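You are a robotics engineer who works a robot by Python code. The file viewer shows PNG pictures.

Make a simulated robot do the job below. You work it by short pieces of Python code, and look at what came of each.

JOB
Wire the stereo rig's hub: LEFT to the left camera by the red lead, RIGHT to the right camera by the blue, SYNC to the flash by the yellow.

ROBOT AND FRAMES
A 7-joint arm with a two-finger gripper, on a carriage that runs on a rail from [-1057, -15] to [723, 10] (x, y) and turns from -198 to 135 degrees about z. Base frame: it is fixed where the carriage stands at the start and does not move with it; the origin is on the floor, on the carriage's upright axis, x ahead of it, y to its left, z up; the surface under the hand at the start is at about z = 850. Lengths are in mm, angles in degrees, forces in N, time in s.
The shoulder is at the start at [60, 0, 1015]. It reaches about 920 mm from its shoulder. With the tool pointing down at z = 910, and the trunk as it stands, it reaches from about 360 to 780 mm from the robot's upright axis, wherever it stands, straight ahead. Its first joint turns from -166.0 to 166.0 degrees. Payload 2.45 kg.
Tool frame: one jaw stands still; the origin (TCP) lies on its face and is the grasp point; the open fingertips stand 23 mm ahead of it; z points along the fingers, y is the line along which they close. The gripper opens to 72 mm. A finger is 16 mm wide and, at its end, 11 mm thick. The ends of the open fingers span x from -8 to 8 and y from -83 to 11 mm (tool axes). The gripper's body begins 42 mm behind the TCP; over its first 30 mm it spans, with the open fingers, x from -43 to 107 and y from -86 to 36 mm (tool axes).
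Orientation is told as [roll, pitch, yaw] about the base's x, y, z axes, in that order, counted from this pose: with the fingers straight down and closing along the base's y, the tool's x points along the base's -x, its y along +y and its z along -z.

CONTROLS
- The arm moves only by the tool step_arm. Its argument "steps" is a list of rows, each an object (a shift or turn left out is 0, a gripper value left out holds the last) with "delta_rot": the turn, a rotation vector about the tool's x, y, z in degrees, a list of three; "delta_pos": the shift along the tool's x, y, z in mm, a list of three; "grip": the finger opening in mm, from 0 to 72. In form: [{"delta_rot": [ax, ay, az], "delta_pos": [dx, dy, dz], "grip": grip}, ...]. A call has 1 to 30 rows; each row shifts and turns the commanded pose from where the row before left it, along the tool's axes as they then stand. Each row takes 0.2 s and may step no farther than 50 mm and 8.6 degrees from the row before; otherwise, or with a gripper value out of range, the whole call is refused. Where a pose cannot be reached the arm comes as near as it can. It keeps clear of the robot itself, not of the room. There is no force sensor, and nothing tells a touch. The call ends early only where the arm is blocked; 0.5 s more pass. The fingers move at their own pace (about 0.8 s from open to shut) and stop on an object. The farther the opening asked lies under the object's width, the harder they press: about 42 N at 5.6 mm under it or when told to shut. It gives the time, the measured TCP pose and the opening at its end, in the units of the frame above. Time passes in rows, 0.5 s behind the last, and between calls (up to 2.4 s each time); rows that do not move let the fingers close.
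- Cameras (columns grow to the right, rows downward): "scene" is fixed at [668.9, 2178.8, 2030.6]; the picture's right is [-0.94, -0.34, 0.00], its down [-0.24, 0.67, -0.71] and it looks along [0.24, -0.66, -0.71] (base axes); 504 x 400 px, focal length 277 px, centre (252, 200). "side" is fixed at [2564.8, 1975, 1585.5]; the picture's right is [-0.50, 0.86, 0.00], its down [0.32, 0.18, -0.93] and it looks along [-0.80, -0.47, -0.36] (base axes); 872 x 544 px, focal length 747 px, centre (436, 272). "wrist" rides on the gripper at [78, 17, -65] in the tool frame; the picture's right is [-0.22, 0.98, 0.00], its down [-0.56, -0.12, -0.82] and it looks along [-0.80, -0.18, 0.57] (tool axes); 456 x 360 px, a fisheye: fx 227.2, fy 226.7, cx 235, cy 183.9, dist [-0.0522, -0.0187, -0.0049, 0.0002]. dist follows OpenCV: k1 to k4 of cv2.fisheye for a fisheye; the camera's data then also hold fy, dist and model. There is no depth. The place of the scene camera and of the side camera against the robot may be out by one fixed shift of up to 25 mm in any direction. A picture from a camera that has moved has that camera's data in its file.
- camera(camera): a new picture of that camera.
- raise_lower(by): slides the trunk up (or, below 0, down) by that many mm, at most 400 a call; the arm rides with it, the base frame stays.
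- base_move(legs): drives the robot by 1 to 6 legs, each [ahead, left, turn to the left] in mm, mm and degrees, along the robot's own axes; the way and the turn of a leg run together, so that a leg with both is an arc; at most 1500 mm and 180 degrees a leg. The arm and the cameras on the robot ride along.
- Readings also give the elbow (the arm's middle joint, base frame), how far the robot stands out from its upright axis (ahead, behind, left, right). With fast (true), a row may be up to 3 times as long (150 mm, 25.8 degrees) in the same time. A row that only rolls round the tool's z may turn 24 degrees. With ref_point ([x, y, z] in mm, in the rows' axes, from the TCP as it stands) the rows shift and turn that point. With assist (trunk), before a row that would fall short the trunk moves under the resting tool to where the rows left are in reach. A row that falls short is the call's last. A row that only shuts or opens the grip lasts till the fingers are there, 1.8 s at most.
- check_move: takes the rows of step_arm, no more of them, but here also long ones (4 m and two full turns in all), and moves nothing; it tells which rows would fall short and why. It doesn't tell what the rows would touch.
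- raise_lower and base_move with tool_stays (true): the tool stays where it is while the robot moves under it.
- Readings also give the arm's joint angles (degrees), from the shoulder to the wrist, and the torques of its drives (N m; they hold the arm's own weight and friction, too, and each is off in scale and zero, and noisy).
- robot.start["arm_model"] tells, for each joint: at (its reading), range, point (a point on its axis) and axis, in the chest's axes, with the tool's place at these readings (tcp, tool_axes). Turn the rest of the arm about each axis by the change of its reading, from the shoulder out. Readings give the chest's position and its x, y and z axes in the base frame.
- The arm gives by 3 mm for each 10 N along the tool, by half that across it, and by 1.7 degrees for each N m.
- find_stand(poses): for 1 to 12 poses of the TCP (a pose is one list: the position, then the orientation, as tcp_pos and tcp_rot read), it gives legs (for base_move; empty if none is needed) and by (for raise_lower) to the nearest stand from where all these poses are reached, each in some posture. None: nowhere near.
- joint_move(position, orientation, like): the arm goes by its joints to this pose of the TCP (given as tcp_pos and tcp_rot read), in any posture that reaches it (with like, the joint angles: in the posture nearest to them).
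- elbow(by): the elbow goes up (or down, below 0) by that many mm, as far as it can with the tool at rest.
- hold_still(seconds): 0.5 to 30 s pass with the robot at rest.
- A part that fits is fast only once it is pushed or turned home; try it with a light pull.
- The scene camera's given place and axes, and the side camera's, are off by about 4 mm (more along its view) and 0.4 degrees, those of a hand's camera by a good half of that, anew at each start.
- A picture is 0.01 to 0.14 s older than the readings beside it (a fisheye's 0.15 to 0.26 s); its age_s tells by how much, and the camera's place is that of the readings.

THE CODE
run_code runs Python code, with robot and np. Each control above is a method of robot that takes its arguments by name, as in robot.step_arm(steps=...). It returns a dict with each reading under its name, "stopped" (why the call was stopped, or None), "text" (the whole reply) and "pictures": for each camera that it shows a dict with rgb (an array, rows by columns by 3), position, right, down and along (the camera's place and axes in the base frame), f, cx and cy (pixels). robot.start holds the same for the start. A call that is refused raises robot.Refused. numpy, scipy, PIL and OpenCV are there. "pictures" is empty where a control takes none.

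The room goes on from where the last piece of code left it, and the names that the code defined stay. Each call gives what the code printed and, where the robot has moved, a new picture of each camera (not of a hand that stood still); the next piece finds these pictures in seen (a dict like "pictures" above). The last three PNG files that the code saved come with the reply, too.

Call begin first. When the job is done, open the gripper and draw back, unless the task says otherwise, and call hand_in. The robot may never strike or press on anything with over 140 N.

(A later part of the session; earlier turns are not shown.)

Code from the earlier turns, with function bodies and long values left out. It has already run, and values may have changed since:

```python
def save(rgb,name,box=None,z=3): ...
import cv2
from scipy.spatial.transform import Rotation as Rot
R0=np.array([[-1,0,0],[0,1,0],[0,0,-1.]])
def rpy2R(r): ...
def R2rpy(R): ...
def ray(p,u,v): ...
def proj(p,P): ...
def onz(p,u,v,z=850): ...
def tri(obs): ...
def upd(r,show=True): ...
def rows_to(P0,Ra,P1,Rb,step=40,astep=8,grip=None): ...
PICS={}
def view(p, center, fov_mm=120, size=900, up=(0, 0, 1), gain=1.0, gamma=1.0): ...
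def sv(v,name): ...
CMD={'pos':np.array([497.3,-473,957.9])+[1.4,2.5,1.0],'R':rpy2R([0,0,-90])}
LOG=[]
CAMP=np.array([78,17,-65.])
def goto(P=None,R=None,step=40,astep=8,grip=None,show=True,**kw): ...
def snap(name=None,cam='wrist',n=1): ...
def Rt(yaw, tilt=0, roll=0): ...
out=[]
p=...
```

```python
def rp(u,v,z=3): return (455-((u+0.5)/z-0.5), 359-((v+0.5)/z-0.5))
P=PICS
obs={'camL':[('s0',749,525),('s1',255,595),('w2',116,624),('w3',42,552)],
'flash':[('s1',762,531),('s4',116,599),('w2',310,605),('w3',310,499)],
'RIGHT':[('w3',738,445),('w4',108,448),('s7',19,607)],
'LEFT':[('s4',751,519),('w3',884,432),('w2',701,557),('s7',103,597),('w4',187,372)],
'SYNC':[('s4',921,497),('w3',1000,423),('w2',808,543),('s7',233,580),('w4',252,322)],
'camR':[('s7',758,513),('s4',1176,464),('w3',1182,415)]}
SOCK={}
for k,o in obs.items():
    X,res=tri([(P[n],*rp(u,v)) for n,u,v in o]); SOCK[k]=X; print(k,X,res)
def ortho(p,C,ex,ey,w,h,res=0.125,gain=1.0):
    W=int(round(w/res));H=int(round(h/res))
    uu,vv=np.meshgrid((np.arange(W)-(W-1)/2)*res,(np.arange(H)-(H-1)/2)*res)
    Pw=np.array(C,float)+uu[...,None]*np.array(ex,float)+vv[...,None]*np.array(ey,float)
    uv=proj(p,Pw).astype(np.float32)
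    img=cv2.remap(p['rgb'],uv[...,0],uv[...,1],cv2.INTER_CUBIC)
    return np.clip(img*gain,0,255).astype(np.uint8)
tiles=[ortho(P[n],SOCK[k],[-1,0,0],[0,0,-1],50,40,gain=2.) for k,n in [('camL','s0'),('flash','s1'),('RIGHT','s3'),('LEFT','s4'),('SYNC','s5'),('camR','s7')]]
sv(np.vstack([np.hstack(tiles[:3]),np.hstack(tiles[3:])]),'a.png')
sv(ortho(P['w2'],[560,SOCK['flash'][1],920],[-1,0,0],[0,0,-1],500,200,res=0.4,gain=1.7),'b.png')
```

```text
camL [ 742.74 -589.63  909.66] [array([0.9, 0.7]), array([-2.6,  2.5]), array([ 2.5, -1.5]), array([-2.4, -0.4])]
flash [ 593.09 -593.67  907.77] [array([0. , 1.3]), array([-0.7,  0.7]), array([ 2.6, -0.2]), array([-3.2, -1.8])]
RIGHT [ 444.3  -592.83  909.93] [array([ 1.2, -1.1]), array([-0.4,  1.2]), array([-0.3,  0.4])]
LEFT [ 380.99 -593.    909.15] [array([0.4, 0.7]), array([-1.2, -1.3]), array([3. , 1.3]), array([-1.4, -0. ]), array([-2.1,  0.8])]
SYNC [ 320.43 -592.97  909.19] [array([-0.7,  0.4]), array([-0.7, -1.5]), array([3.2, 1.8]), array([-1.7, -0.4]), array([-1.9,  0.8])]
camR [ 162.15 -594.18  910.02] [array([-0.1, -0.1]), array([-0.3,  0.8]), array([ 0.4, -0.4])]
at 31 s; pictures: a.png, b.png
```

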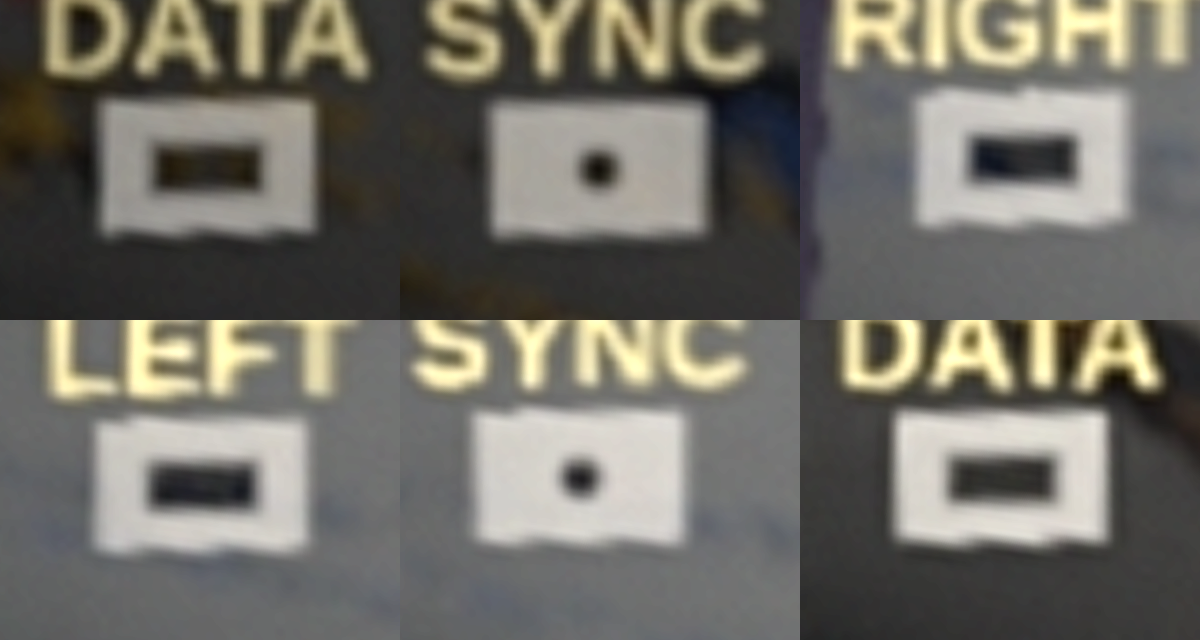

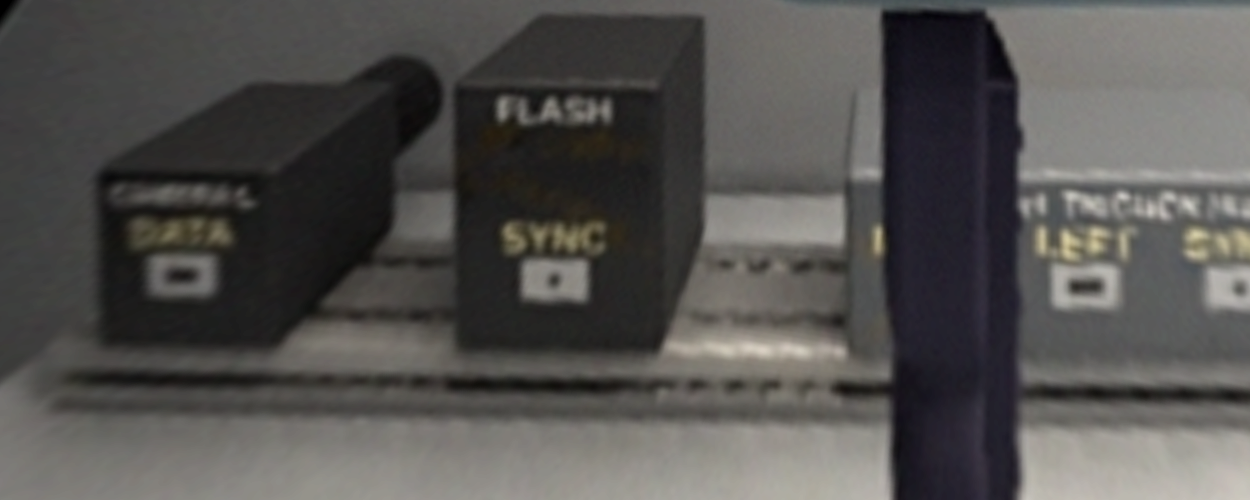

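```python
from scipy.optimize import least_squares
from scipy.special import erf
def rays(p,U,V):
    x=(U-p['cx'])/p['f']; y=(V-p['cy'])/p['fy']
    k=p['dist']; td=np.hypot(x,y)+1e-12; t=td.copy()
    for i in range(10):
        t-=(t*(1+k[0]*t**2+k[1]*t**4+k[2]*t**6+k[3]*t**8)-td)/(1+3*k[0]*t**2+5*k[1]*t**4+7*k[2]*t**6+9*k[3]*t**8)
    return (x/td*np.sin(t))[...,None]*p['right']+(y/td*np.sin(t))[...,None]*p['down']+np.cos(t)[...,None]*p['along']
UU,VV=np.meshgrid(np.arange(456.),np.arange(360.))
def Sx(x,h,s): return 0.5*(erf((x+h)/(s*1.414))-erf((x-h)/(s*1.414)))
def fitplate(p,k,mask=None,X=None,free=False):
    X=SOCK[k] if X is None else X
    c=proj(p,X)
    if not(20<c[0]<440 and 15<c[1]<345): return None
    u0,v0=int(c[0]),int(c[1]); sl=(slice(max(0,v0-45),min(360,v0+45)),slice(max(0,u0-50),min(456,u0+50)))
    d=rays(p,UU[sl],VV[sl]); t=(X[1]-p['position'][1])/d[...,1]
    Q=p['position']+d*t[...,None]-X; a=Q[...,0]; b=Q[...,2]
    J=np.array([proj(p,X+[1,0,0])-c,proj(p,X+[0,0,1])-c]).T; Ji=np.linalg.inv(J)
    sa,sb=np.linalg.norm(Ji,axis=1)
    g=p['rgb'][sl].astype(float)[...,2]*0.6+p['rgb'][sl].astype(float)[...,1]*0.4
    ok=(t>0)
    if mask is not None: ok&=~mask[sl]
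    rnd=k in('flash','SYNC')
    def model(x,a,b,dims):
        A=a-x[0];B=b-x[1];s=abs(x[2])
        pl=Sx(A,dims[0],s*sa)*Sx(B,dims[1],s*sb)
        ho=Sx(A,dims[2],s*sa)*Sx(B,dims[3],s*sb)
        return np.stack([1-pl,pl-ho,ho],-1)
    dims=[13.5,8.4,2.05,2.05] if rnd else [13.5,8.4,6.8,3.1]
    best=None
    for da in np.arange(-6,6.1,1.5):
        for db in np.arange(-6,6.1,1.5):
            m=ok&(abs(a-da)<17)&(b-db<9.8)&(b-db>-12)
            if m.sum()<40: continue
            M=model([da,db,0.8],a[m],b[m],dims); co=np.linalg.lstsq(M,g[m],rcond=None)[0]
            if co[1]<co[0]+10 or co[1]<co[2]+10: continue
            sc=np.std(M@co-g[m])/(np.std(g[m])+1e-6)
            if best is None or sc<best[0]: best=(sc,da,db)
    if best is None: return None
    x=np.array([best[1],best[2],0.8]+(dims if free else []))
    for it in range(2):
        m=ok&(abs(a-x[0])<17)&(b-x[1]<9.8)&(b-x[1]>-12)
        def f(x):
            M=model(x,a[m],b[m],x[3:] if free else dims); co=np.linalg.lstsq(M,g[m],rcond=None)[0]; return M@co-g[m]
        x=least_squares(f,x).x
    full=(abs(a-x[0])<17)&(b-x[1]<9.8)&(b-x[1]>-12)&(t>0)
    return dict(uv=proj(p,X+[x[0],0,x[1]]),d=x[:2],x=x,q=np.std(f(x))/np.std(g[m]),vis=m.sum()/full.sum(),mmpp=(sa,sb))
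# mask of the open gripper
GM=np.zeros((360,456),np.uint8)
for poly in ([(235,114),(262,114),(273,150),(283,236),(236,240)],[(100,143),(120,143),(133,160),(111,240),(70,242),(82,190)],[(55,238),(230,238),(320,228),(340,260),(342,360),(50,360)]):
    cv2.fillPoly(GM,[np.array(poly)],1)
GM=GM>0
for k,n in [('camL','s0'),('flash','s1'),('RIGHT','s3'),('LEFT','s4'),('SYNC','s5'),('camR','s7')]:
    print(k,fitplate(P[n],k,GM,free=True))
DET={}
def detect(n,mask=GM):
    for k in SOCK:
        try: f=fitplate(P[n],k,mask)
        except Exception as e: f=None
        if f and f['q']<0.35 and f['vis']>0.9 and max(f['mmpp'])<2.2:
            DET[n,k]=f; print(n,k,f['d'],round(f['q'],2),np.round(f['mmpp'],2))
for n in P:
    if n not in('w0','w1'): detect(n)
```

```text
camL {'uv': array([205.5 , 184.19]), 'd': array([-0.99, -0.91]), 'x': array([-0.99, -0.91,  0.82, 13.35,  8.32,  6.93,  2.96]), 'q': np.float64(0.12813954143573733), 'vis': np.float64(1.0), 'mmpp': (np.float64(0.9143560495839804), np.float64(0.928932551887021))}
flash {'uv': array([201.57, 182.44]), 'd': array([ 0.22, -1.15]), 'x': array([ 0.22, -1.15,  0.87, 13.39,  8.36,  2.12,  2.05]), 'q': np.float64(0.09626774854119775), 'vis': np.float64(1.0), 'mmpp': (np.float64(0.9451530865267519), np.float64(0.9552396658670815))}
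RIGHT {'uv': array([210.09, 185.09]), 'd': array([-2.84,  0.19]), 'x': array([-2.84,  0.19,  0.89, 13.15,  8.31,  6.79,  2.92]), 'q': np.float64(0.1462473927003279), 'vis': np.float64(1.0), 'mmpp': (np.float64(0.9182948447003283), np.float64(0.9436166270583185))}
LEFT {'uv': array([205.  , 186.27]), 'd': array([-0.35, -0.72]), 'x': array([-0.35, -0.72,  0.88, 13.15,  8.22,  6.83,  2.92]), 'q': np.float64(0.14663467266202518), 'vis': np.float64(1.0), 'mmpp': (np.float64(0.9280842476347054), np.float64(0.9383388252744166))}
SYNC {'uv': array([204.61, 184.75]), 'd': array([2.39, 0.41]), 'x': array([ 2.39,  0.41,  0.84, 13.1 ,  8.21,  2.11,  2.05]), 'q': np.float64(0.1392147325085358), 'vis': np.float64(1.0), 'mmpp': (np.float64(0.9366601861149823), np.float64(0.9454672114081528))}
camR {'uv': array([202.38, 188.54]), 'd': array([-0.18,  0.28]), 'x': array([-0.18,  0.28,  0.81, 13.23,  8.16,  6.78,  2.93]), 'q': np.float64(0.12341090478423143), 'vis': np.float64(1.0), 'mmpp': (np.float64(0.9342241516393617), np.float64(0.938299645268754))}
w2 flash [-5.02  0.24] 0.12 [1.94 2.04]
w2 LEFT [-5.08 -3.22] 0.19 [1.64 2.01]
w2 SYNC [-5.97 -3.83] 0.16 [1.86 2.1 ]
w3 flash [3.37 2.12] 0.1 [1.21 1.22]
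w3 RIGHT [-1.51  1.22] 0.17 [1.13 1.22]
w3 LEFT [1.16 2.21] 0.18 [1.43 1.34]
w4 RIGHT [0.13 0.29] 0.16 [1.65 1.28]
w4 LEFT [4.26 1.25] 0.15 [2.16 1.48]
w5 camL [2.45 0.81] 0.18 [1.11 0.92]
s0 camL [-0.99 -0.91] 0.14 [0.91 0.93]
s1 camL [ 3.44 -1.87] 0.14 [1.09 0.94]
s1 flash [ 0.22 -1.16] 0.1 [0.95 0.96]
s2 camL [ 1.4  -1.25] 0.16 [1.91 1.11]
s2 RIGHT [-4.97 -0.94] 0.17 [1.31 1.08]
s3 flash [2.47 1.31] 0.11 [1.17 0.98]
s3 RIGHT [-2.86  0.19] 0.17 [0.92 0.94]
s3 LEFT [0.17 1.15] 0.15 [1.21 1.05]
s4 flash [ 1.83 -0.83] 0.12 [1.7  1.08]
s4 LEFT [-0.37 -0.71] 0.18 [0.93 0.94]
s4 SYNC [ 0.61 -0.33] 0.17 [1.22 1.04]
s5 RIGHT [-0.35 -0.78] 0.17 [0.97 0.92]
s5 SYNC [2.37 0.4 ] 0.17 [0.94 0.95]
s6 RIGHT [-0.1  -0.59] 0.14 [1.57 1.03]
s6 LEFT [2.46 0.49] 0.16 [1.05 0.93]
s6 SYNC [2.94 0.87] 0.2 [0.85 0.88]
s6 camR [3.55 0.31] 0.26 [1.36 1.08]
s7 LEFT [2.55 0.44] 0.15 [1.75 1.07]
s7 SYNC [1.95 0.77] 0.14 [1.16 0.96]
s7 camR [-0.19  0.28] 0.17 [0.93 0.94]
at 31 s; pictures: none, as the robot has not moved
```

```python
poses=[([330,-525,935],Rt(-90,0)),([400,-535,925],Rt(-90,20)),([400,-480,925],Rt(-90,20)),([370,-520,945],Rt(-55,10)),([440,-500,945],Rt(-125,10)),([400,-520,950],Rt(-90,10,30)),([400,-520,965],Rt(-90,10,-25)),([400,-550,990],Rt(-90,-15))]
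for i,(X,R) in enumerate(poses):
    goto(X,R)
    snap('h%d'%i,n=2); detect('h%d'%i)
```

```text
t 32.2 pos [330.7, -528.9, 935.6] rot [-0.1, 0.0, -89.8] open 71.8 stop None 
  q [96.7, 39.1, -10.2, 93.3, -6.6, 56.3, -35.7] tau [0.09, -21.32, 0.65, -7.76, -0.21, -0.04, 0.08]
  err [ 0.7 -3.9  0.6] [-0.   0.1  0.2]
h0 RIGHT [ 1.19 -0.9 ] 0.17 [1.13 0.96]
h0 LEFT [3.38 0.39] 0.18 [0.8  0.89]
t 33.2 pos [399.9, -538.7, 924.0] rot [0.0, -20.3, -89.7] open 71.8 stop None 
  q [94.3, 34.1, -3.8, 108.8, 10.5, 20.6, -27.0] tau [0.23, -20.92, 1.12, -6.65, -0.03, -0.36, -0.02]
  err [-0.1 -3.7 -1. ] [-0.3 -0.   0.3]
h1 RIGHT [0.28 0.31] 0.19 [0.74 0.73]
h1 SYNC [2.98 1.3 ] 0.17 [0.99 0.85]
t 34.0 pos [400.3, -484.7, 925.8] rot [0.0, -20.3, -89.7] open 71.8 stop None 
  q [97.2, 28.8, -0.9, 119.7, 13.1, 13.9, -27.7] tau [-0.63, -18.53, 0.89, -6.34, -0.23, -0.39, -0.02]
  err [ 0.3 -4.7  0.8] [-0.3 -0.   0.3]
h2 flash [ 6.85 -0.09] 0.16 [1.94 1.16]
h2 RIGHT [-0.25 -1.74] 0.16 [0.96 0.95]
h2 SYNC [ 1.9 -0.9] 0.16 [1.14 1.04]
t 36.1 pos [371.1, -523.9, 945.1] rot [0.0, -10.0, -54.8] open 71.8 stop None 
  q [107.9, 34.5, 8.3, 101.2, -7.2, 44.0, -61.4] tau [-0.25, -20.97, 1.83, -7.35, -0.13, -0.36, 0.1]
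  err [ 1.1 -3.9  0.1] [-0.   0.   0.2]
h3 LEFT [2.37 0.27] 0.2 [0.84 0.92]
t 38.3 pos [441.6, -503.8, 946.9] rot [0.4, -10.0, -124.8] open 71.8 stop None 
  q [73.0, 32.6, -23.3, 108.1, 3.3, 38.7, 11.9] tau [-0.61, -19.91, -0.68, -6.5, -0.38, -0.12, 0.1]
  err [ 1.6 -3.8  1.9] [-0.23 -0.32  0.27]
h4 RIGHT [-1.78 -0.86] 0.17 [0.89 0.92]
h4 SYNC [-1.34 -1.27] 0.16 [1.75 1.28]
t 40.1 pos [399.8, -524.1, 949.8] rot [30.5, -8.7, -94.8] open 71.8 stop None 
  q [118.0, 37.6, 16.3, 100.7, 17.5, 52.5, -49.7] tau [-0.44, -21.26, 3.4, -7.02, 0.19, 0.09, 0.22]
  err [-0.2 -4.1 -0.2] [-0.06 -0.11  0.26]
h5 LEFT [3.58 1.84] 0.16 [0.81 0.94]
h5 SYNC [3.65 2.12] 0.15 [0.98 0.99]
t 42.0 pos [400.8, -524.2, 967.1] rot [-25.3, -9.1, -85.5] open 71.8 stop None 
  q [67.1, 35.0, -29.5, 105.2, -24.8, 38.5, -1.3] tau [-1.11, -19.53, -2.27, -7.21, -0.55, -0.2, 0.12]
  err [ 0.8 -4.2  2.1] [-0.04 -0.04  0.24]
h6 RIGHT [-2.77 -2.38] 0.19 [0.83 0.93]
h6 SYNC [-0.39  1.2 ] 0.17 [1.21 1.12]
t 43.4 pos [401.8, -552.4, 990.6] rot [0.1, 14.9, -89.3] open 71.8 stop None 
  q [88.0, 43.6, -13.5, 75.3, -20.2, 91.8, -39.7] tau [-0.6, -24.61, -0.24, -8.01, -0.22, 0.07, 0.2]
  err [ 1.8 -2.4  0.6] [-0.1  -0.1   0.67]
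h7 RIGHT [ 2.21 -2.46] 0.24 [0.89 1.63]
h7 SYNC [ 4.19 -0.46] 0.24 [1.36 1.82]
at 43 s; pictures: scene, wrist, side
```

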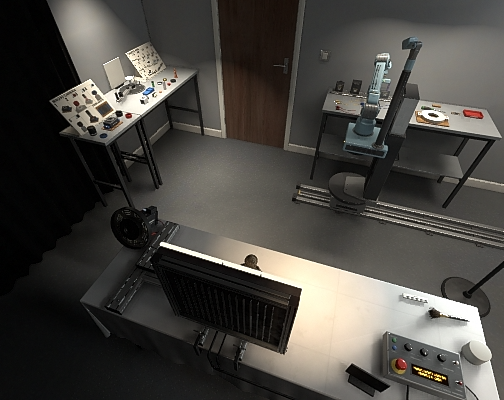

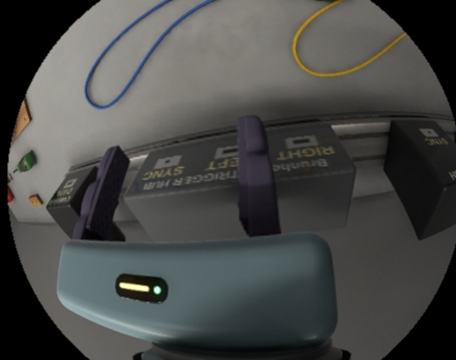

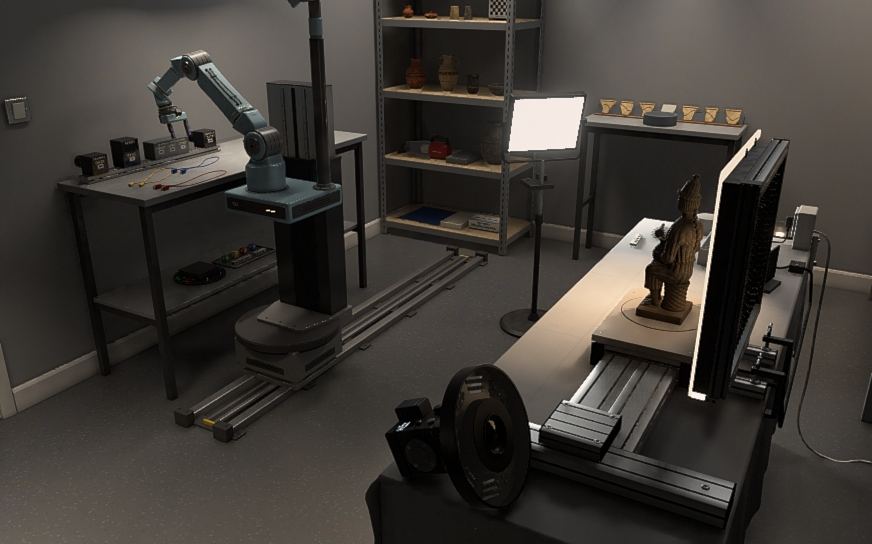

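```python
Pc=np.array([l[0] for l in LOG]); E=np.array([l[2] for l in LOG]); ER=np.array([l[3] for l in LOG])
print('mean rot err',ER.mean(0),ER.std(0))
c0=Pc.mean(0)
def fo(x): return np.concatenate([(E-(x[:3]+np.cross(np.radians(x[3:]),Pc-c0))).ravel()/1.0,(ER-x[3:]).ravel()/0.15])
xo=least_squares(fo,np.zeros(6)).x; print(xo,np.std(fo(xo)[:E.size].reshape(-1,3),0))
names=[n for n in P if 'cpos' in P[n]]
Rc=np.array([P[n]['R'].T@np.array([P[n]['right'],P[n]['down'],P[n]['along']]).T for n in names])
RCN=Rot.from_matrix(Rc).mean().as_matrix(); print(RCN, np.std([Rot.from_matrix(r@RCN.T).as_rotvec(degrees=True) for r in Rc],0))
tc=np.array([P[n]['R'].T@(P[n]['position']-P[n]['tcp']) for n in names]); print(tc.mean(0),tc.std(0))
TCN=tc.mean(0)
# camera-derived tcp residual against command
Roff=Rot.from_rotvec(xo[3:],degrees=True).as_matrix()
def corr(p): return c0+xo[:3]+Roff@(p-c0)
e1=np.array([P[n]['tcp']-corr(P[n]['cpos']) for n in names]); e2=np.array([P[n]['position']-P[n]['R']@CAMP-corr(P[n]['cpos']) for n in names])
print(e1.std(0),e2.std(0),(e1*e2).mean(0),e2.mean(0))
```

```text
mean rot err [-0.1   0.02  0.35] [0.12 0.15 0.14]
[-0.03 -2.33  0.78 -0.11 -0.    0.35] [1.   1.11 1.19]
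[[-0.22 -0.56 -0.8 ]
 [ 0.98 -0.13 -0.18]
 [-0.   -0.82  0.57]] [0.1  0.06 0.06]
[ 78.49  17.06 -64.64] [0.92 0.98 1.04]
[0.88 1.15 1.36] [0.98 1.18 1.24] [0.67 0.89 1.08] [ 0.27  0.5  -0.57]
at 43 s; pictures: none, as the robot has not moved
```

```python
names=[n for n in P if 'cpos' in P[n] and any((n,k) in DET for k in SOCK)]
keys=list(SOCK)
def mkcam(p,pos,R,tc,Rc):
    q=dict(p); q['position']=pos+R@tc; M=R@Rc; q['right'],q['down'],q['along']=M[:,0],M[:,1],M[:,2]; return q
def meanR(p): return Rot.from_matrix([p['R'],np.array([p['right'],p['down'],p['along']]).T@RCN.T]).mean().as_matrix()
def BA(wc,sp=0.8,sr=0.1,verbose=True):
    base={n:(wc*corr(P[n]['cpos'])+(1-wc)*(P[n]['tcp']+P[n]['position']-P[n]['R']@TCN)/2,meanR(P[n])) for n in names}
    def unpack(x):
        tc=TCN+x[:3]; Rc=Rot.from_rotvec(x[3:6],degrees=True).as_matrix()@RCN
        S={k:SOCK[k]+x[6+3*i:9+3*i] for i,k in enumerate(keys)}
        return tc,Rc,S,x[24:].reshape(-1,6)
    def f(x):
        tc,Rc,S,D=unpack(x); res=[]
        for i,n in enumerate(names):
            q=mkcam(P[n],base[n][0]+D[i,:3],Rot.from_rotvec(D[i,3:],degrees=True).as_matrix()@base[n][1],tc,Rc)
            for k in keys:
                if (n,k) in DET: res+=list((proj(q,S[k])-DET[n,k]['uv'])/0.25)
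        return np.concatenate([res,(D[:,:3]/sp).ravel(),(D[:,3:]/sr).ravel(),x[:3]/2.5,x[3:6]/0.4])
    o=least_squares(f,np.zeros(24+6*len(names)),loss='soft_l1',f_scale=2)
    tc,Rc,S,D=unpack(o.x); sd=np.sqrt(np.diag(np.linalg.inv(o.jac.T@o.jac)))
    print('wc',wc,'cost',o.cost,'he',o.x[:6],'sd',sd[:6],'Dstd',D.std(0))
    if verbose:
        for k in keys: print('  ',k,S[k])
    return tc,Rc,S,D,base
for wc in (0,0.5,0.8,1): out=BA(wc)
```

```text
wc 0 cost 36.7737656745812 he [-2.29 -0.06 -0.73 -0.1  -0.32 -0.14] sd [0.69 1.07 1.13 0.13 0.24 0.16] Dstd [0.88 0.49 0.46 0.01 0.06 0.04]
   camL [ 743.84 -589.46  912.22]
   flash [ 594.06 -590.97  912.26]
   RIGHT [ 443.5  -592.42  912.62]
   LEFT [ 383.72 -593.19  912.6 ]
   SYNC [ 323.88 -593.82  912.64]
   camR [ 161.88 -601.7   910.59]
wc 0.5 cost 41.80647540345909 he [-2.28 -0.07 -0.76  0.11 -0.35 -0.01] sd [0.7  1.07 1.15 0.13 0.24 0.16] Dstd [0.82 0.7  0.61 0.01 0.07 0.04]
   camL [ 742.92 -590.06  911.7 ]
   flash [ 592.73 -590.96  912.17]
   RIGHT [ 442.69 -592.66  912.7 ]
   LEFT [ 382.87 -593.42  912.8 ]
   SYNC [ 322.96 -593.73  913.1 ]
   camR [ 162.64 -598.71  912.46]
wc 0.8 cost 49.5340390728752 he [-2.29 -0.04 -0.79  0.23 -0.37  0.06] sd [0.7  1.1  1.17 0.13 0.24 0.16] Dstd [0.86 0.85 0.83 0.02 0.07 0.05]
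   camL [ 742.38 -590.43  911.39]
   flash [ 591.92 -590.9   912.14]
   RIGHT [ 442.22 -592.79  912.75]
   LEFT [ 382.39 -593.56  912.91]
   SYNC [ 322.44 -593.67  913.36]
   camR [ 163.13 -596.94  913.53]
wc 1 cost 56.372354190270514 he [-2.3  -0.02 -0.81  0.31 -0.37  0.12] sd [0.71 1.12 1.18 0.14 0.24 0.16] Dstd [0.91 0.96 1.   0.02 0.07 0.05]
   camL [ 742.03 -590.67  911.2 ]
   flash [ 591.37 -590.85  912.14]
   RIGHT [ 441.92 -592.89  912.79]
   LEFT [ 382.07 -593.66  912.99]
   SYNC [ 322.09 -593.63  913.53]
   camR [ 163.45 -595.8   914.22]
at 43 s; pictures: none, as the robot has not moved
```

```python
TC,RC,S,D,base=BA(0.15)
CMD['pos']=corr(CMD['pos']); CMD['R']=Roff@CMD['R']; LOG_old=LOG; LOG=[]
def toolcam(p,tc=None,Rc=None): return mkcam(p,np.zeros(3),np.eye(3),TC if tc is None else tc,RC if Rc is None else Rc)
def draw(p,lines,box,z=8,flip=True,gain=1.5,gamma=1.0,cols=None):
    im=p['rgb'][box[1]:box[3],box[0]:box[2]]
    im=cv2.resize(im,None,fx=z,fy=z,interpolation=cv2.INTER_CUBIC)
    im=np.clip(255*(im/255.*gain)**gamma,0,255).astype(np.uint8)
    for i,L in enumerate(lines):
        uv=(proj(p,np.array(L,float))-[box[0],box[1]]+0.5)*z-0.5
        cv2.polylines(im,[np.round(uv*16).astype(np.int32)],False,(0,255,0) if cols is None else cols[i],1,cv2.LINE_AA,4)
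    return im[::-1,::-1].copy() if flip else im
def fing(y): return [[8,y,-20],[8,y,0],[8,y,23],[-8,y,23],[-8,y,0],[-8,y,-20]]
pp=P['s7']
a=draw(toolcam(pp),[fing(0),fing(-71.8)],(90,100,290,200),z=7,gain=1.6,gamma=0.7)
b=draw(toolcam(pp,TCN,RCN),[fing(0),fing(-71.8)],(90,100,290,200),z=7,gain=1.6,gamma=0.7)
sv(np.vstack([a,b]),'a.png')
```

```text
wc 0.15 cost 37.18136865095353 he [-2.28 -0.07 -0.74 -0.04 -0.33 -0.1 ] sd [0.69 1.07 1.13 0.13 0.24 0.16] Dstd [0.85 0.55 0.46 0.01 0.06 0.04]
   camL [ 743.56 -589.63  912.07]
   flash [ 593.67 -590.98  912.23]
   RIGHT [ 443.25 -592.49  912.64]
   LEFT [ 383.46 -593.26  912.66]
   SYNC [ 323.59 -593.79  912.78]
   camR [ 162.1  -600.81  911.16]
at 43 s; pictures: a.png
```

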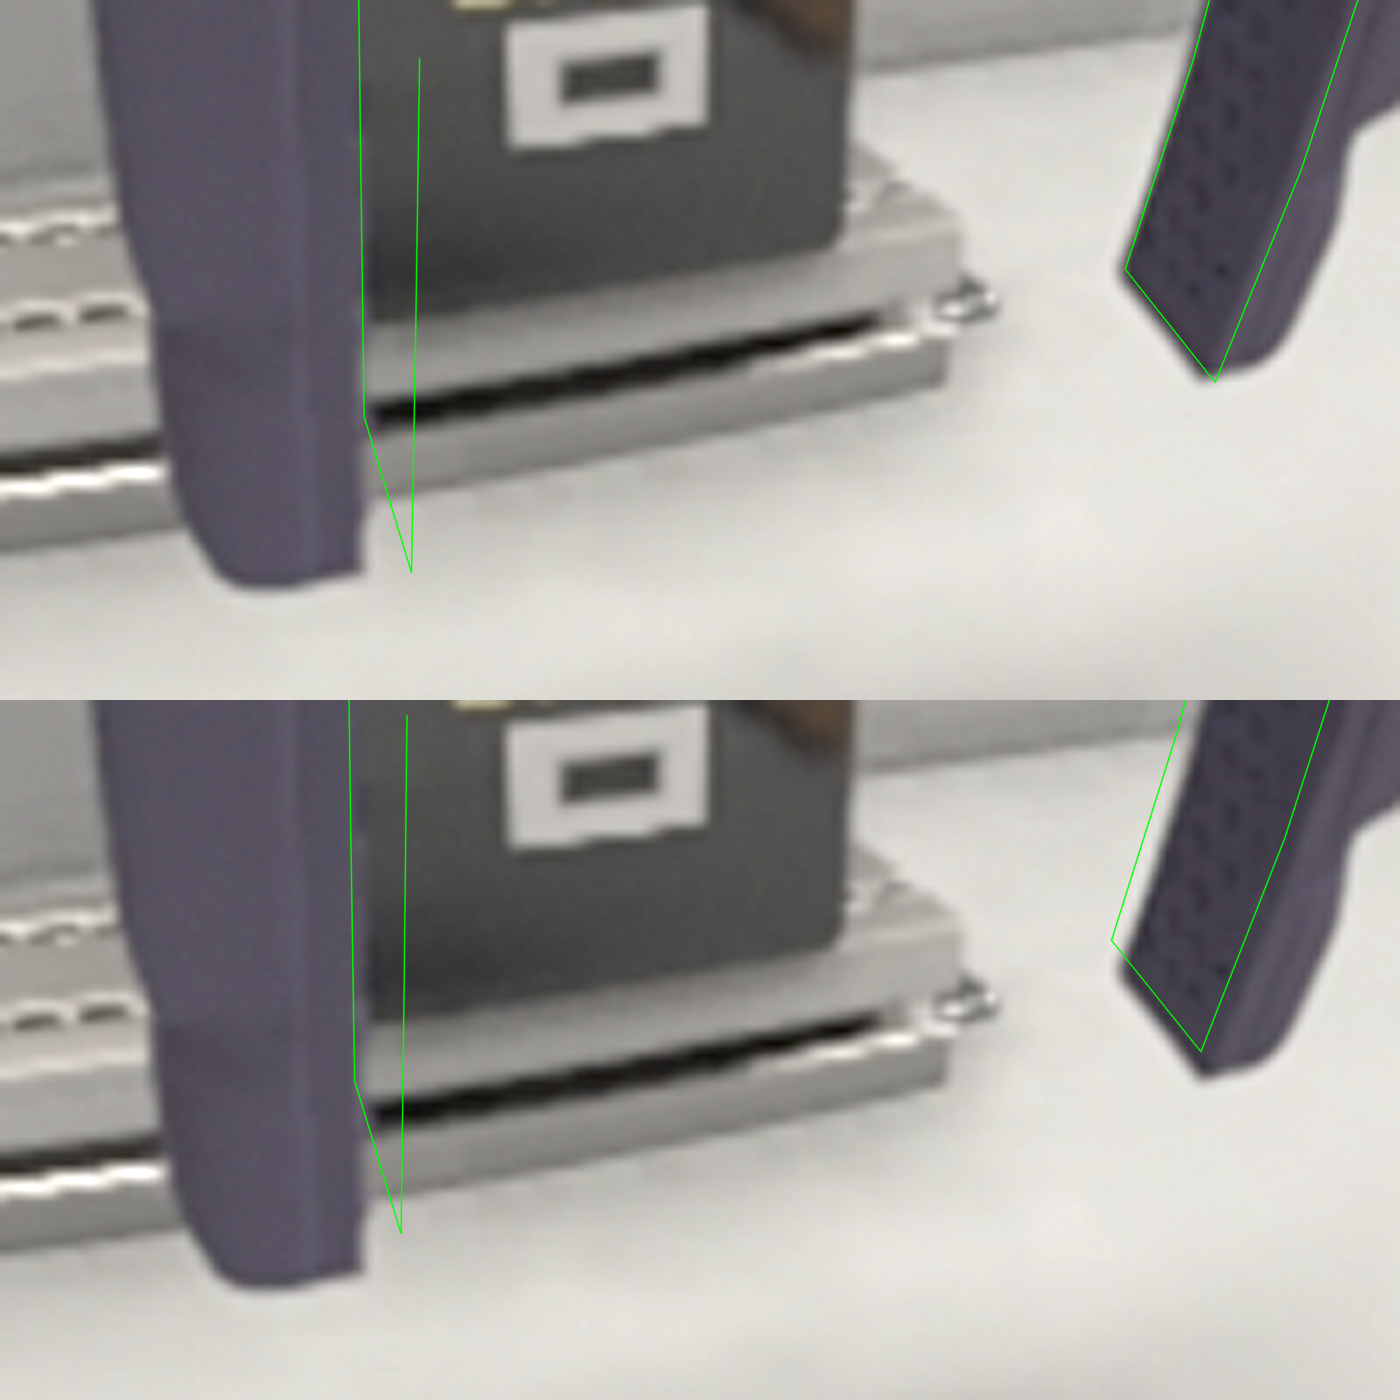

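```python
def cal(p):
    if isinstance(p,str): p=PICS[p]
    pos=(p['tcp']+p['position']-p['R']@TCN)/2; R=meanR(p)
    q=mkcam(p,pos,R,TC,RC); q['tp']=pos; q['tR']=R; return q
goto([560,-450,1010],Rt(-90,0),show=False)
goto([740,-345,920],Rt(-90,0),show=False)
goto([735,-335,895],Rt(-90,0)); snap('r0',n=2)
goto([735,-335,920],Rt(-90,0),show=False)
goto([700,-345,920],Rt(-30,0),show=False)
goto([725,-285,895],Rt(-10,0)); snap('r1',n=2)
goto([725,-285,920],Rt(-10,0),show=False)
goto([700,-285,905],Rt(15,0)); snap('r2',n=2)
sv(np.hstack([view(cal(n),[700,-300,860],110,600,gain=1.3)['rgb'] for n in('r0','r1')]),'a.png')
sv(np.hstack([view(cal(n),[700,-300,860],110,600,gain=1.3)['rgb'] for n in('r2','w6')]),'b.png')
```

```text
t 47.3 pos [735.2, -334.5, 895.0] rot [0.0, 0.1, -89.9] open 71.8 stop None 
  q [44.0, 31.8, -8.9, 119.4, 1.1, 34.2, 20.7] tau [-1.07, -18.38, 0.48, -5.27, -0.1, 0.01, 0.12]
  err [0.2 0.5 0. ] [0.1 0.  0.1]
t 51.0 pos [724.2, -284.4, 896.4] rot [0.0, 0.2, -10.1] open 71.8 stop None 
  q [56.5, 28.0, 10.9, 127.9, -19.8, 29.2, -33.1] tau [-0.04, -16.51, 2.6, -5.76, -0.12, 0.0, 0.03]
  err [-0.8  0.6  1.4] [ 0.03  0.2  -0.1 ]
t 52.9 pos [701.8, -284.1, 905.1] rot [-0.1, 0.2, 14.9] open 71.8 stop None 
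  q [64.3, 26.1, 17.3, 130.6, -25.6, 29.5, -54.9] tau [-0.15, -15.83, 2.31, -5.57, -0.16, -0.03, 0.1]
  err [1.8 0.9 0.1] [-0.15  0.17 -0.1 ]
at 53 s; pictures: scene, wrist, side, a.png, b.png
```

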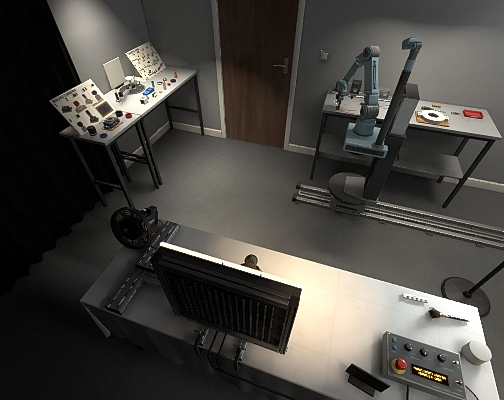

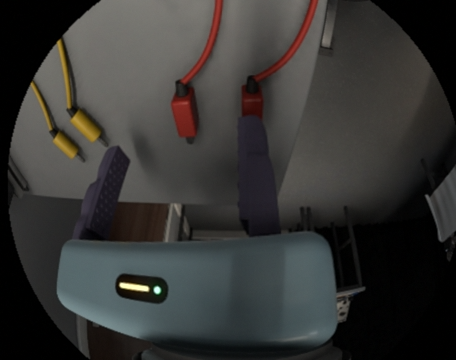

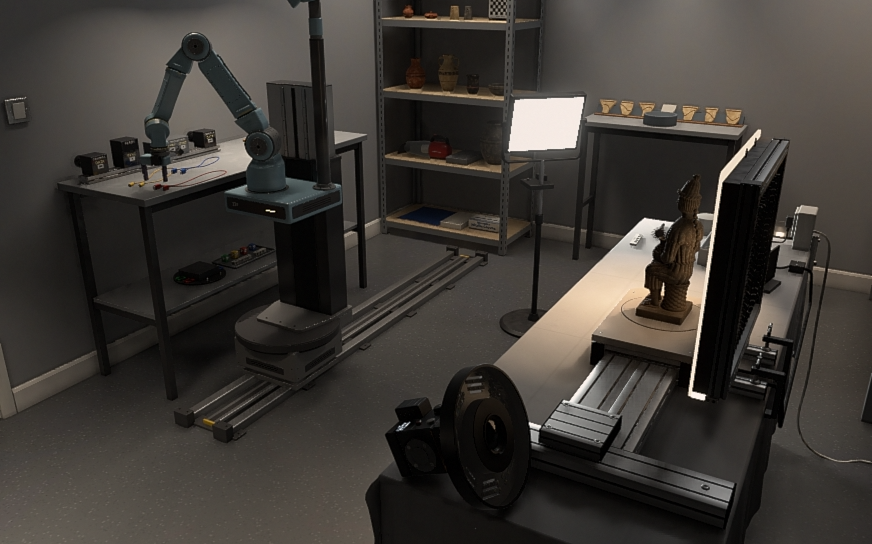

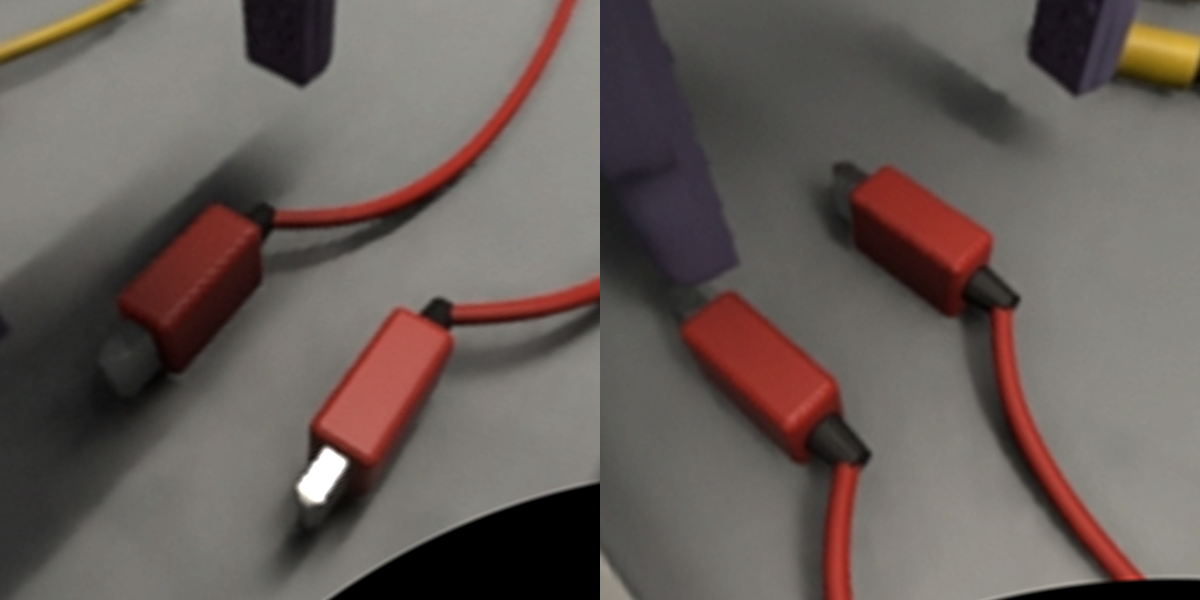

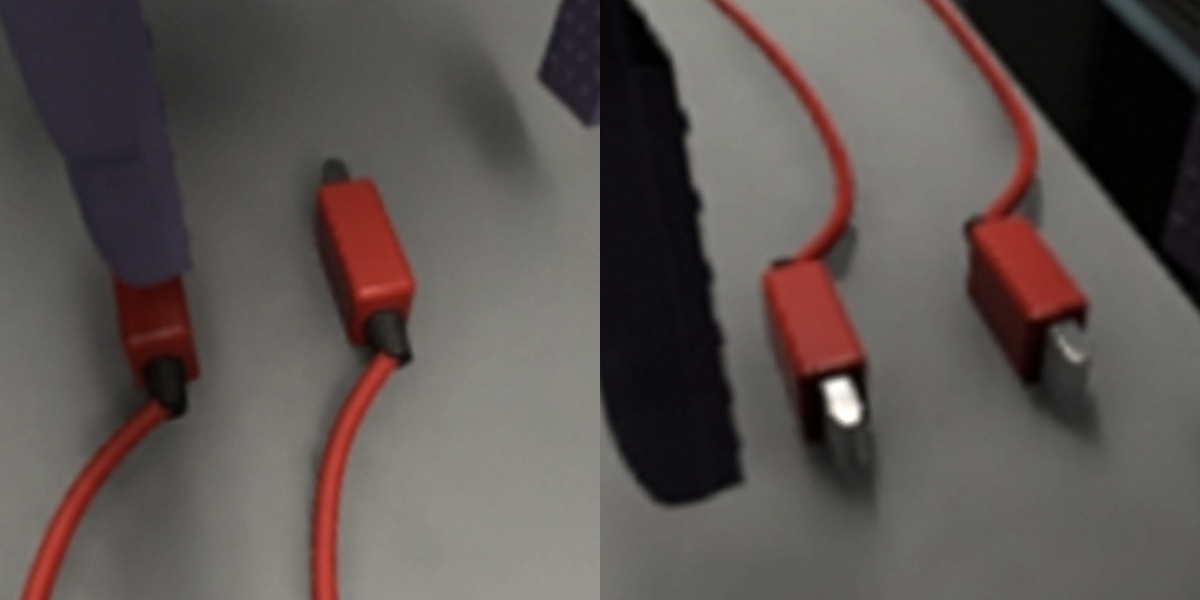

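```python
from scipy import ndimage as ndi
from scipy.spatial import ConvexHull
def chroma(rgb,col):
    r,g,b=[rgb[...,i].astype(float) for i in range(3)]
    return {'red':r-g-0.5*np.maximum(0,g-b)*2-3,'blue':b-r-0.0*g+3-2*np.maximum(0,r-g),'yellow':np.minimum(r,g)-b-5}[col]
def soft(p,col,lo=14):
    s=chroma(p['rgb'],col); mx=ndi.maximum_filter(s,5); m=(s>0.5*mx)&(s>lo)
    core=ndi.binary_erosion(m,iterations=1)
    idx=ndi.distance_transform_edt(~core,return_distances=False,return_indices=True)
    ref=s[idx[0],idx[1]]
    return np.clip(s/np.maximum(ref,lo),0,1)
_sph=np.array([[a,b,c] for a in(0,.5,1) for b in(0,.5,1) for c in(0,.5,1) if max(a,b,c)==1]); _sph/=np.linalg.norm(_sph,axis=1)[:,None]
_sg=np.array([[a,b,c] for a in(-1,1) for b in(-1,1) for c in(-1,1)])
def boxv(L,W,T,r=1.2): return (_sg[:,None,:]*(np.array([L/2-r,W/2-r,T/2-r])+r*_sph)[None]).reshape(-1,3)
_a=np.linspace(0,2*np.pi,33)
def cylv(L,D,r=0.6): return np.concatenate([np.stack([np.full(33,x),rr*np.cos(_a),rr*np.sin(_a)],1) for x,rr in((-L/2,D/2-r),(-L/2+r,D/2),(L/2-r,D/2),(L/2,D/2-r))])
def sdist(uv,px):
    eq=ConvexHull(uv).equations
    return (px@eq[:,:2].T+eq[:,2]).max(1)
def PR(yaw,pitch=0,roll=0): return Rot.from_euler('xyz',[roll,pitch,yaw],degrees=True).as_matrix()
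def silfit(cams,col,verts,x0,prior=None,masks=None,bands=(12,5,3),extra=None):
    # verts(x,i)-> world vertices for picture i ; extra(x,i)-> vertices of an occluder/ignored region
    sm=[soft(c,col) for c in cams]; x=np.array(x0,float)
    allpx=np.stack([UU.ravel(),VV.ravel()],1)
    for band in bands:
        sel=[]
        for i,c in enumerate(cams):
            uv=proj(c,verts(x,i)); lo=uv.min(0)-band-2; hi=uv.max(0)+band+2
            m=(allpx>lo).all(1)&(allpx<hi).all(1)&(c['rgb'].reshape(-1,3).max(1)>8)
            mk=GM if masks is None else masks[i]
            if mk is not None: m&=~mk.ravel()
            ii=np.where(m)[0]; d=sdist(uv,allpx[ii]); ii=ii[abs(d)<band]
            if extra is not None and band<8:
                for ev in extra(x,i):
                    ii=ii[sdist(proj(c,ev),allpx[ii])>1.5]
            sel.append(ii)
        sg=max(0.8,band/4)
        def f(x):
            res=[(0.5-0.5*erf(sdist(proj(c,verts(x,i)),allpx[sel[i]])/(1.414*sg))-sm[i].ravel()[sel[i]]) for i,c in enumerate(cams)]
            if prior is not None: res.append(0.5*np.array(prior(x),float))
            return np.concatenate(res)
        o=least_squares(f,x,loss='soft_l1',f_scale=0.3,diff_step=None,x_scale=1.0); x=o.x
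    try: sd=0.5*np.sqrt(np.diag(np.linalg.inv(o.jac.T@o.jac)))
    except: sd=None
    return x,np.sqrt(np.mean(o.fun**2)),sd
def boxlines(c,R,L,W,T,x0=0):
    out=[]
    for a in(-1,1): out.append([c+R@[x0+a*L/2,s1*W/2,s2*T/2] for s1,s2 in((-1,-1),(1,-1),(1,1),(-1,1),(-1,-1))])
    for s1,s2 in((-1,-1),(1,-1),(1,1),(-1,1)): out.append([c+R@[x0+a*L/2,s1*W/2,s2*T/2] for a in(-1,0,1)])
    return out
def overlay(c,lines,center,fov=70,size=600,gain=1.4,gamma=0.9,up=(0,0,1),cols=None):
    v=view(c,center,fov,size,gain=gain,gamma=gamma,up=up); im=v['rgb'].copy()
    for i,L in enumerate(lines):
        uv=proj(v,np.array(L,float)); cv2.polylines(im,[np.round(uv*16).astype(np.int32)],False,(0,255,0) if cols is None else cols[i],1,cv2.LINE_AA,4)
    return im
def vpix(n,center,fov,size,u,v): return (view(cal(n),center,fov,size),u,v)
c=[700,-300,860]
X1,res=tri([vpix('r0',c,110,600,190,285),vpix('r1',c,110,600,320,240),vpix('r2',c,110,600,365,260),vpix('w6',c,110,600,215,345)]);print(X1,res)
X2,res=tri([vpix('r0',c,110,600,380,395),vpix('r1',c,110,600,160,375),vpix('w6',c,110,600,428,295)]);print(X2,res)
FIT={}
for nm,X,ns in (('r1',X1,['r0','r1','r2','w6']),('r2',X2,['r0','r1','w6'])):
    cams=[cal(n) for n in ns]
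    vf=lambda x,i: boxv(*x[4:7])@PR(x[3],0,90).T+x[:3]+x[7+3*i:10+3*i]
    ex=lambda x,i: [(cylv(12,7)+[-x[4]/2-6,0,0])@PR(x[3]).T+x[:3]+x[7+3*i:10+3*i],(boxv(10,12,5)+[x[4]/2+5,0,0])@PR(x[3],0,90).T+x[:3]+x[7+3*i:10+3*i]]
    x,rms,sd=silfit(cams,'red',vf,list(X)+[28,28,18,11]+[0]*3*len(ns),prior=lambda x:x[7:]/0.8,extra=ex)
    print(nm,x,rms,sd[:7]); FIT[nm]=x
    sv(np.hstack([overlay(cm,boxlines(x[:3]+x[7+3*i:10+3*i],PR(x[3],0,90),*x[4:7]),x[:3],size=400) for i,cm in enumerate(cams)]),nm+'.png')
```

```text
[ 708.52 -315.93  858.95] [array([15.1,  3.8]), array([ 8.2, -9.6]), array([ 8.5, -4.3]), array([10.4,  7.5])]
[ 705.79 -275.63  859.42] [array([12.5,  4.8]), array([ 15.6, -11.9]), array([7.5, 3.3])]
r1 [ 706.21 -314.18  863.24    3.59   26.08   17.06    9.9     5.19   -0.41    0.99   -0.61    3.54    0.04    0.29    0.41   -2.73   -0.51   -3.41   -0.  ] 0.20895015338461165 [0.92 0.98 1.15 0.27 0.33 0.37 0.16]
r2 [ 705.27 -277.68  859.13    3.17   26.85   16.28   10.83    0.3    -0.09   -0.72    0.1     4.47   -0.07   -0.51   -0.67    2.38] 0.1883389950481879 [0.64 0.77 1.27 0.26 0.37 0.47 0.16]
at 53 s; pictures: r1.png, r2.png
```

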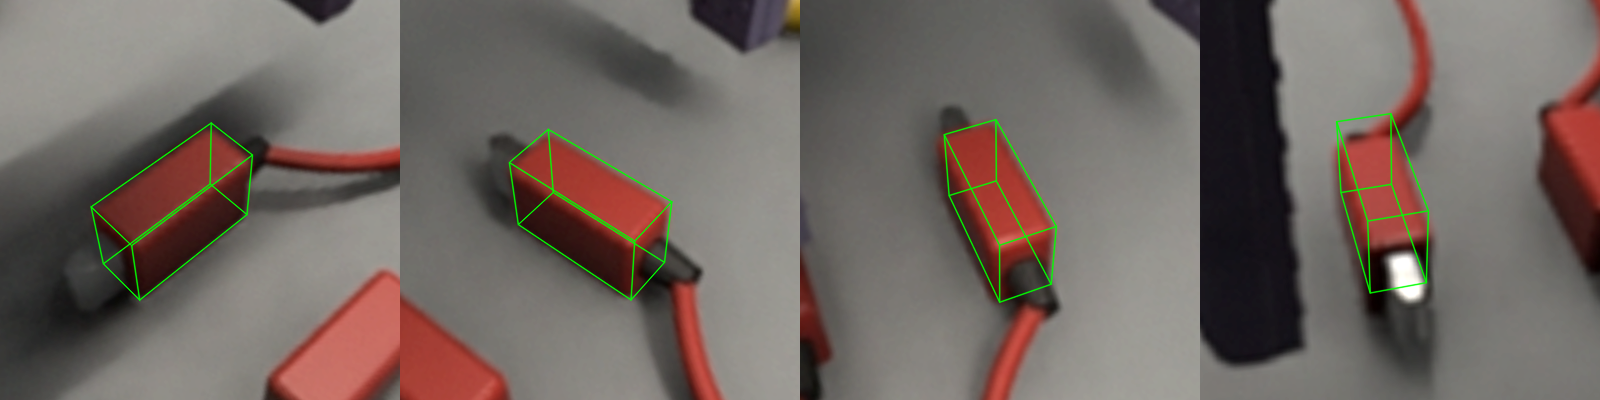

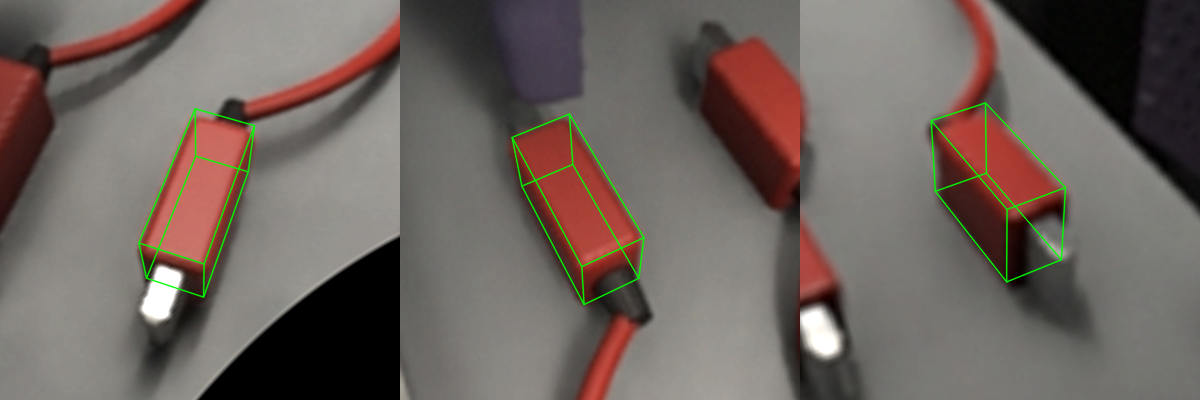

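```python
def grip(g,wait=0,show=True):
    r=upd(robot.step_arm(steps=[{'grip':float(g)}]+[{}]*wait),show); return r
goto([640,-370,930],Rt(0,0),show=False)
ims=[]
for g in (72,45,20,0):
    r=grip(g,2); p=snap('g%d'%g,n=4); p['open']=r['opening']
    ims.append(draw(toolcam(p),[fing(0),fing(-r['opening'])],(95,105,275,175),z=8,gain=1.6,gamma=0.7))
sv(np.vstack(ims[:2]),'a.png'); sv(np.vstack(ims[2:]),'b.png')
```

```text
t 54.6 pos [640.4, -370.0, 930.1] rot [0.1, 0.1, 0.0] open 71.8 stop None 
  q [76.1, 26.3, 15.1, 122.0, -22.2, 38.4, -62.3] tau [-0.39, -16.97, 2.44, -6.29, -0.19, -0.23, 0.12]
t 55.8 pos [640.4, -370.0, 930.1] rot [0.1, 0.1, 0.0] open 45.0 stop None 
  q [76.1, 26.3, 15.1, 122.0, -22.2, 38.4, -62.3] tau [-0.41, -16.54, 2.45, -6.18, -0.17, -0.14, 0.18]
t 57.0 pos [640.4, -370.0, 930.1] rot [0.1, 0.1, 0.0] open 19.8 stop None 
  q [76.1, 26.3, 15.1, 122.0, -22.2, 38.4, -62.3] tau [-0.14, -16.76, 2.37, -5.9, -0.15, -0.12, 0.11]
t 58.0 pos [640.4, -370.0, 930.1] rot [0.1, 0.1, 0.0] open 0.0 stop None 
  q [76.1, 26.3, 15.1, 122.0, -22.2, 38.4, -62.3] tau [-0.09, -16.61, 2.76, -5.81, -0.23, -0.08, 0.09]
at 58 s; pictures: scene, wrist, side, a.png, b.png
```

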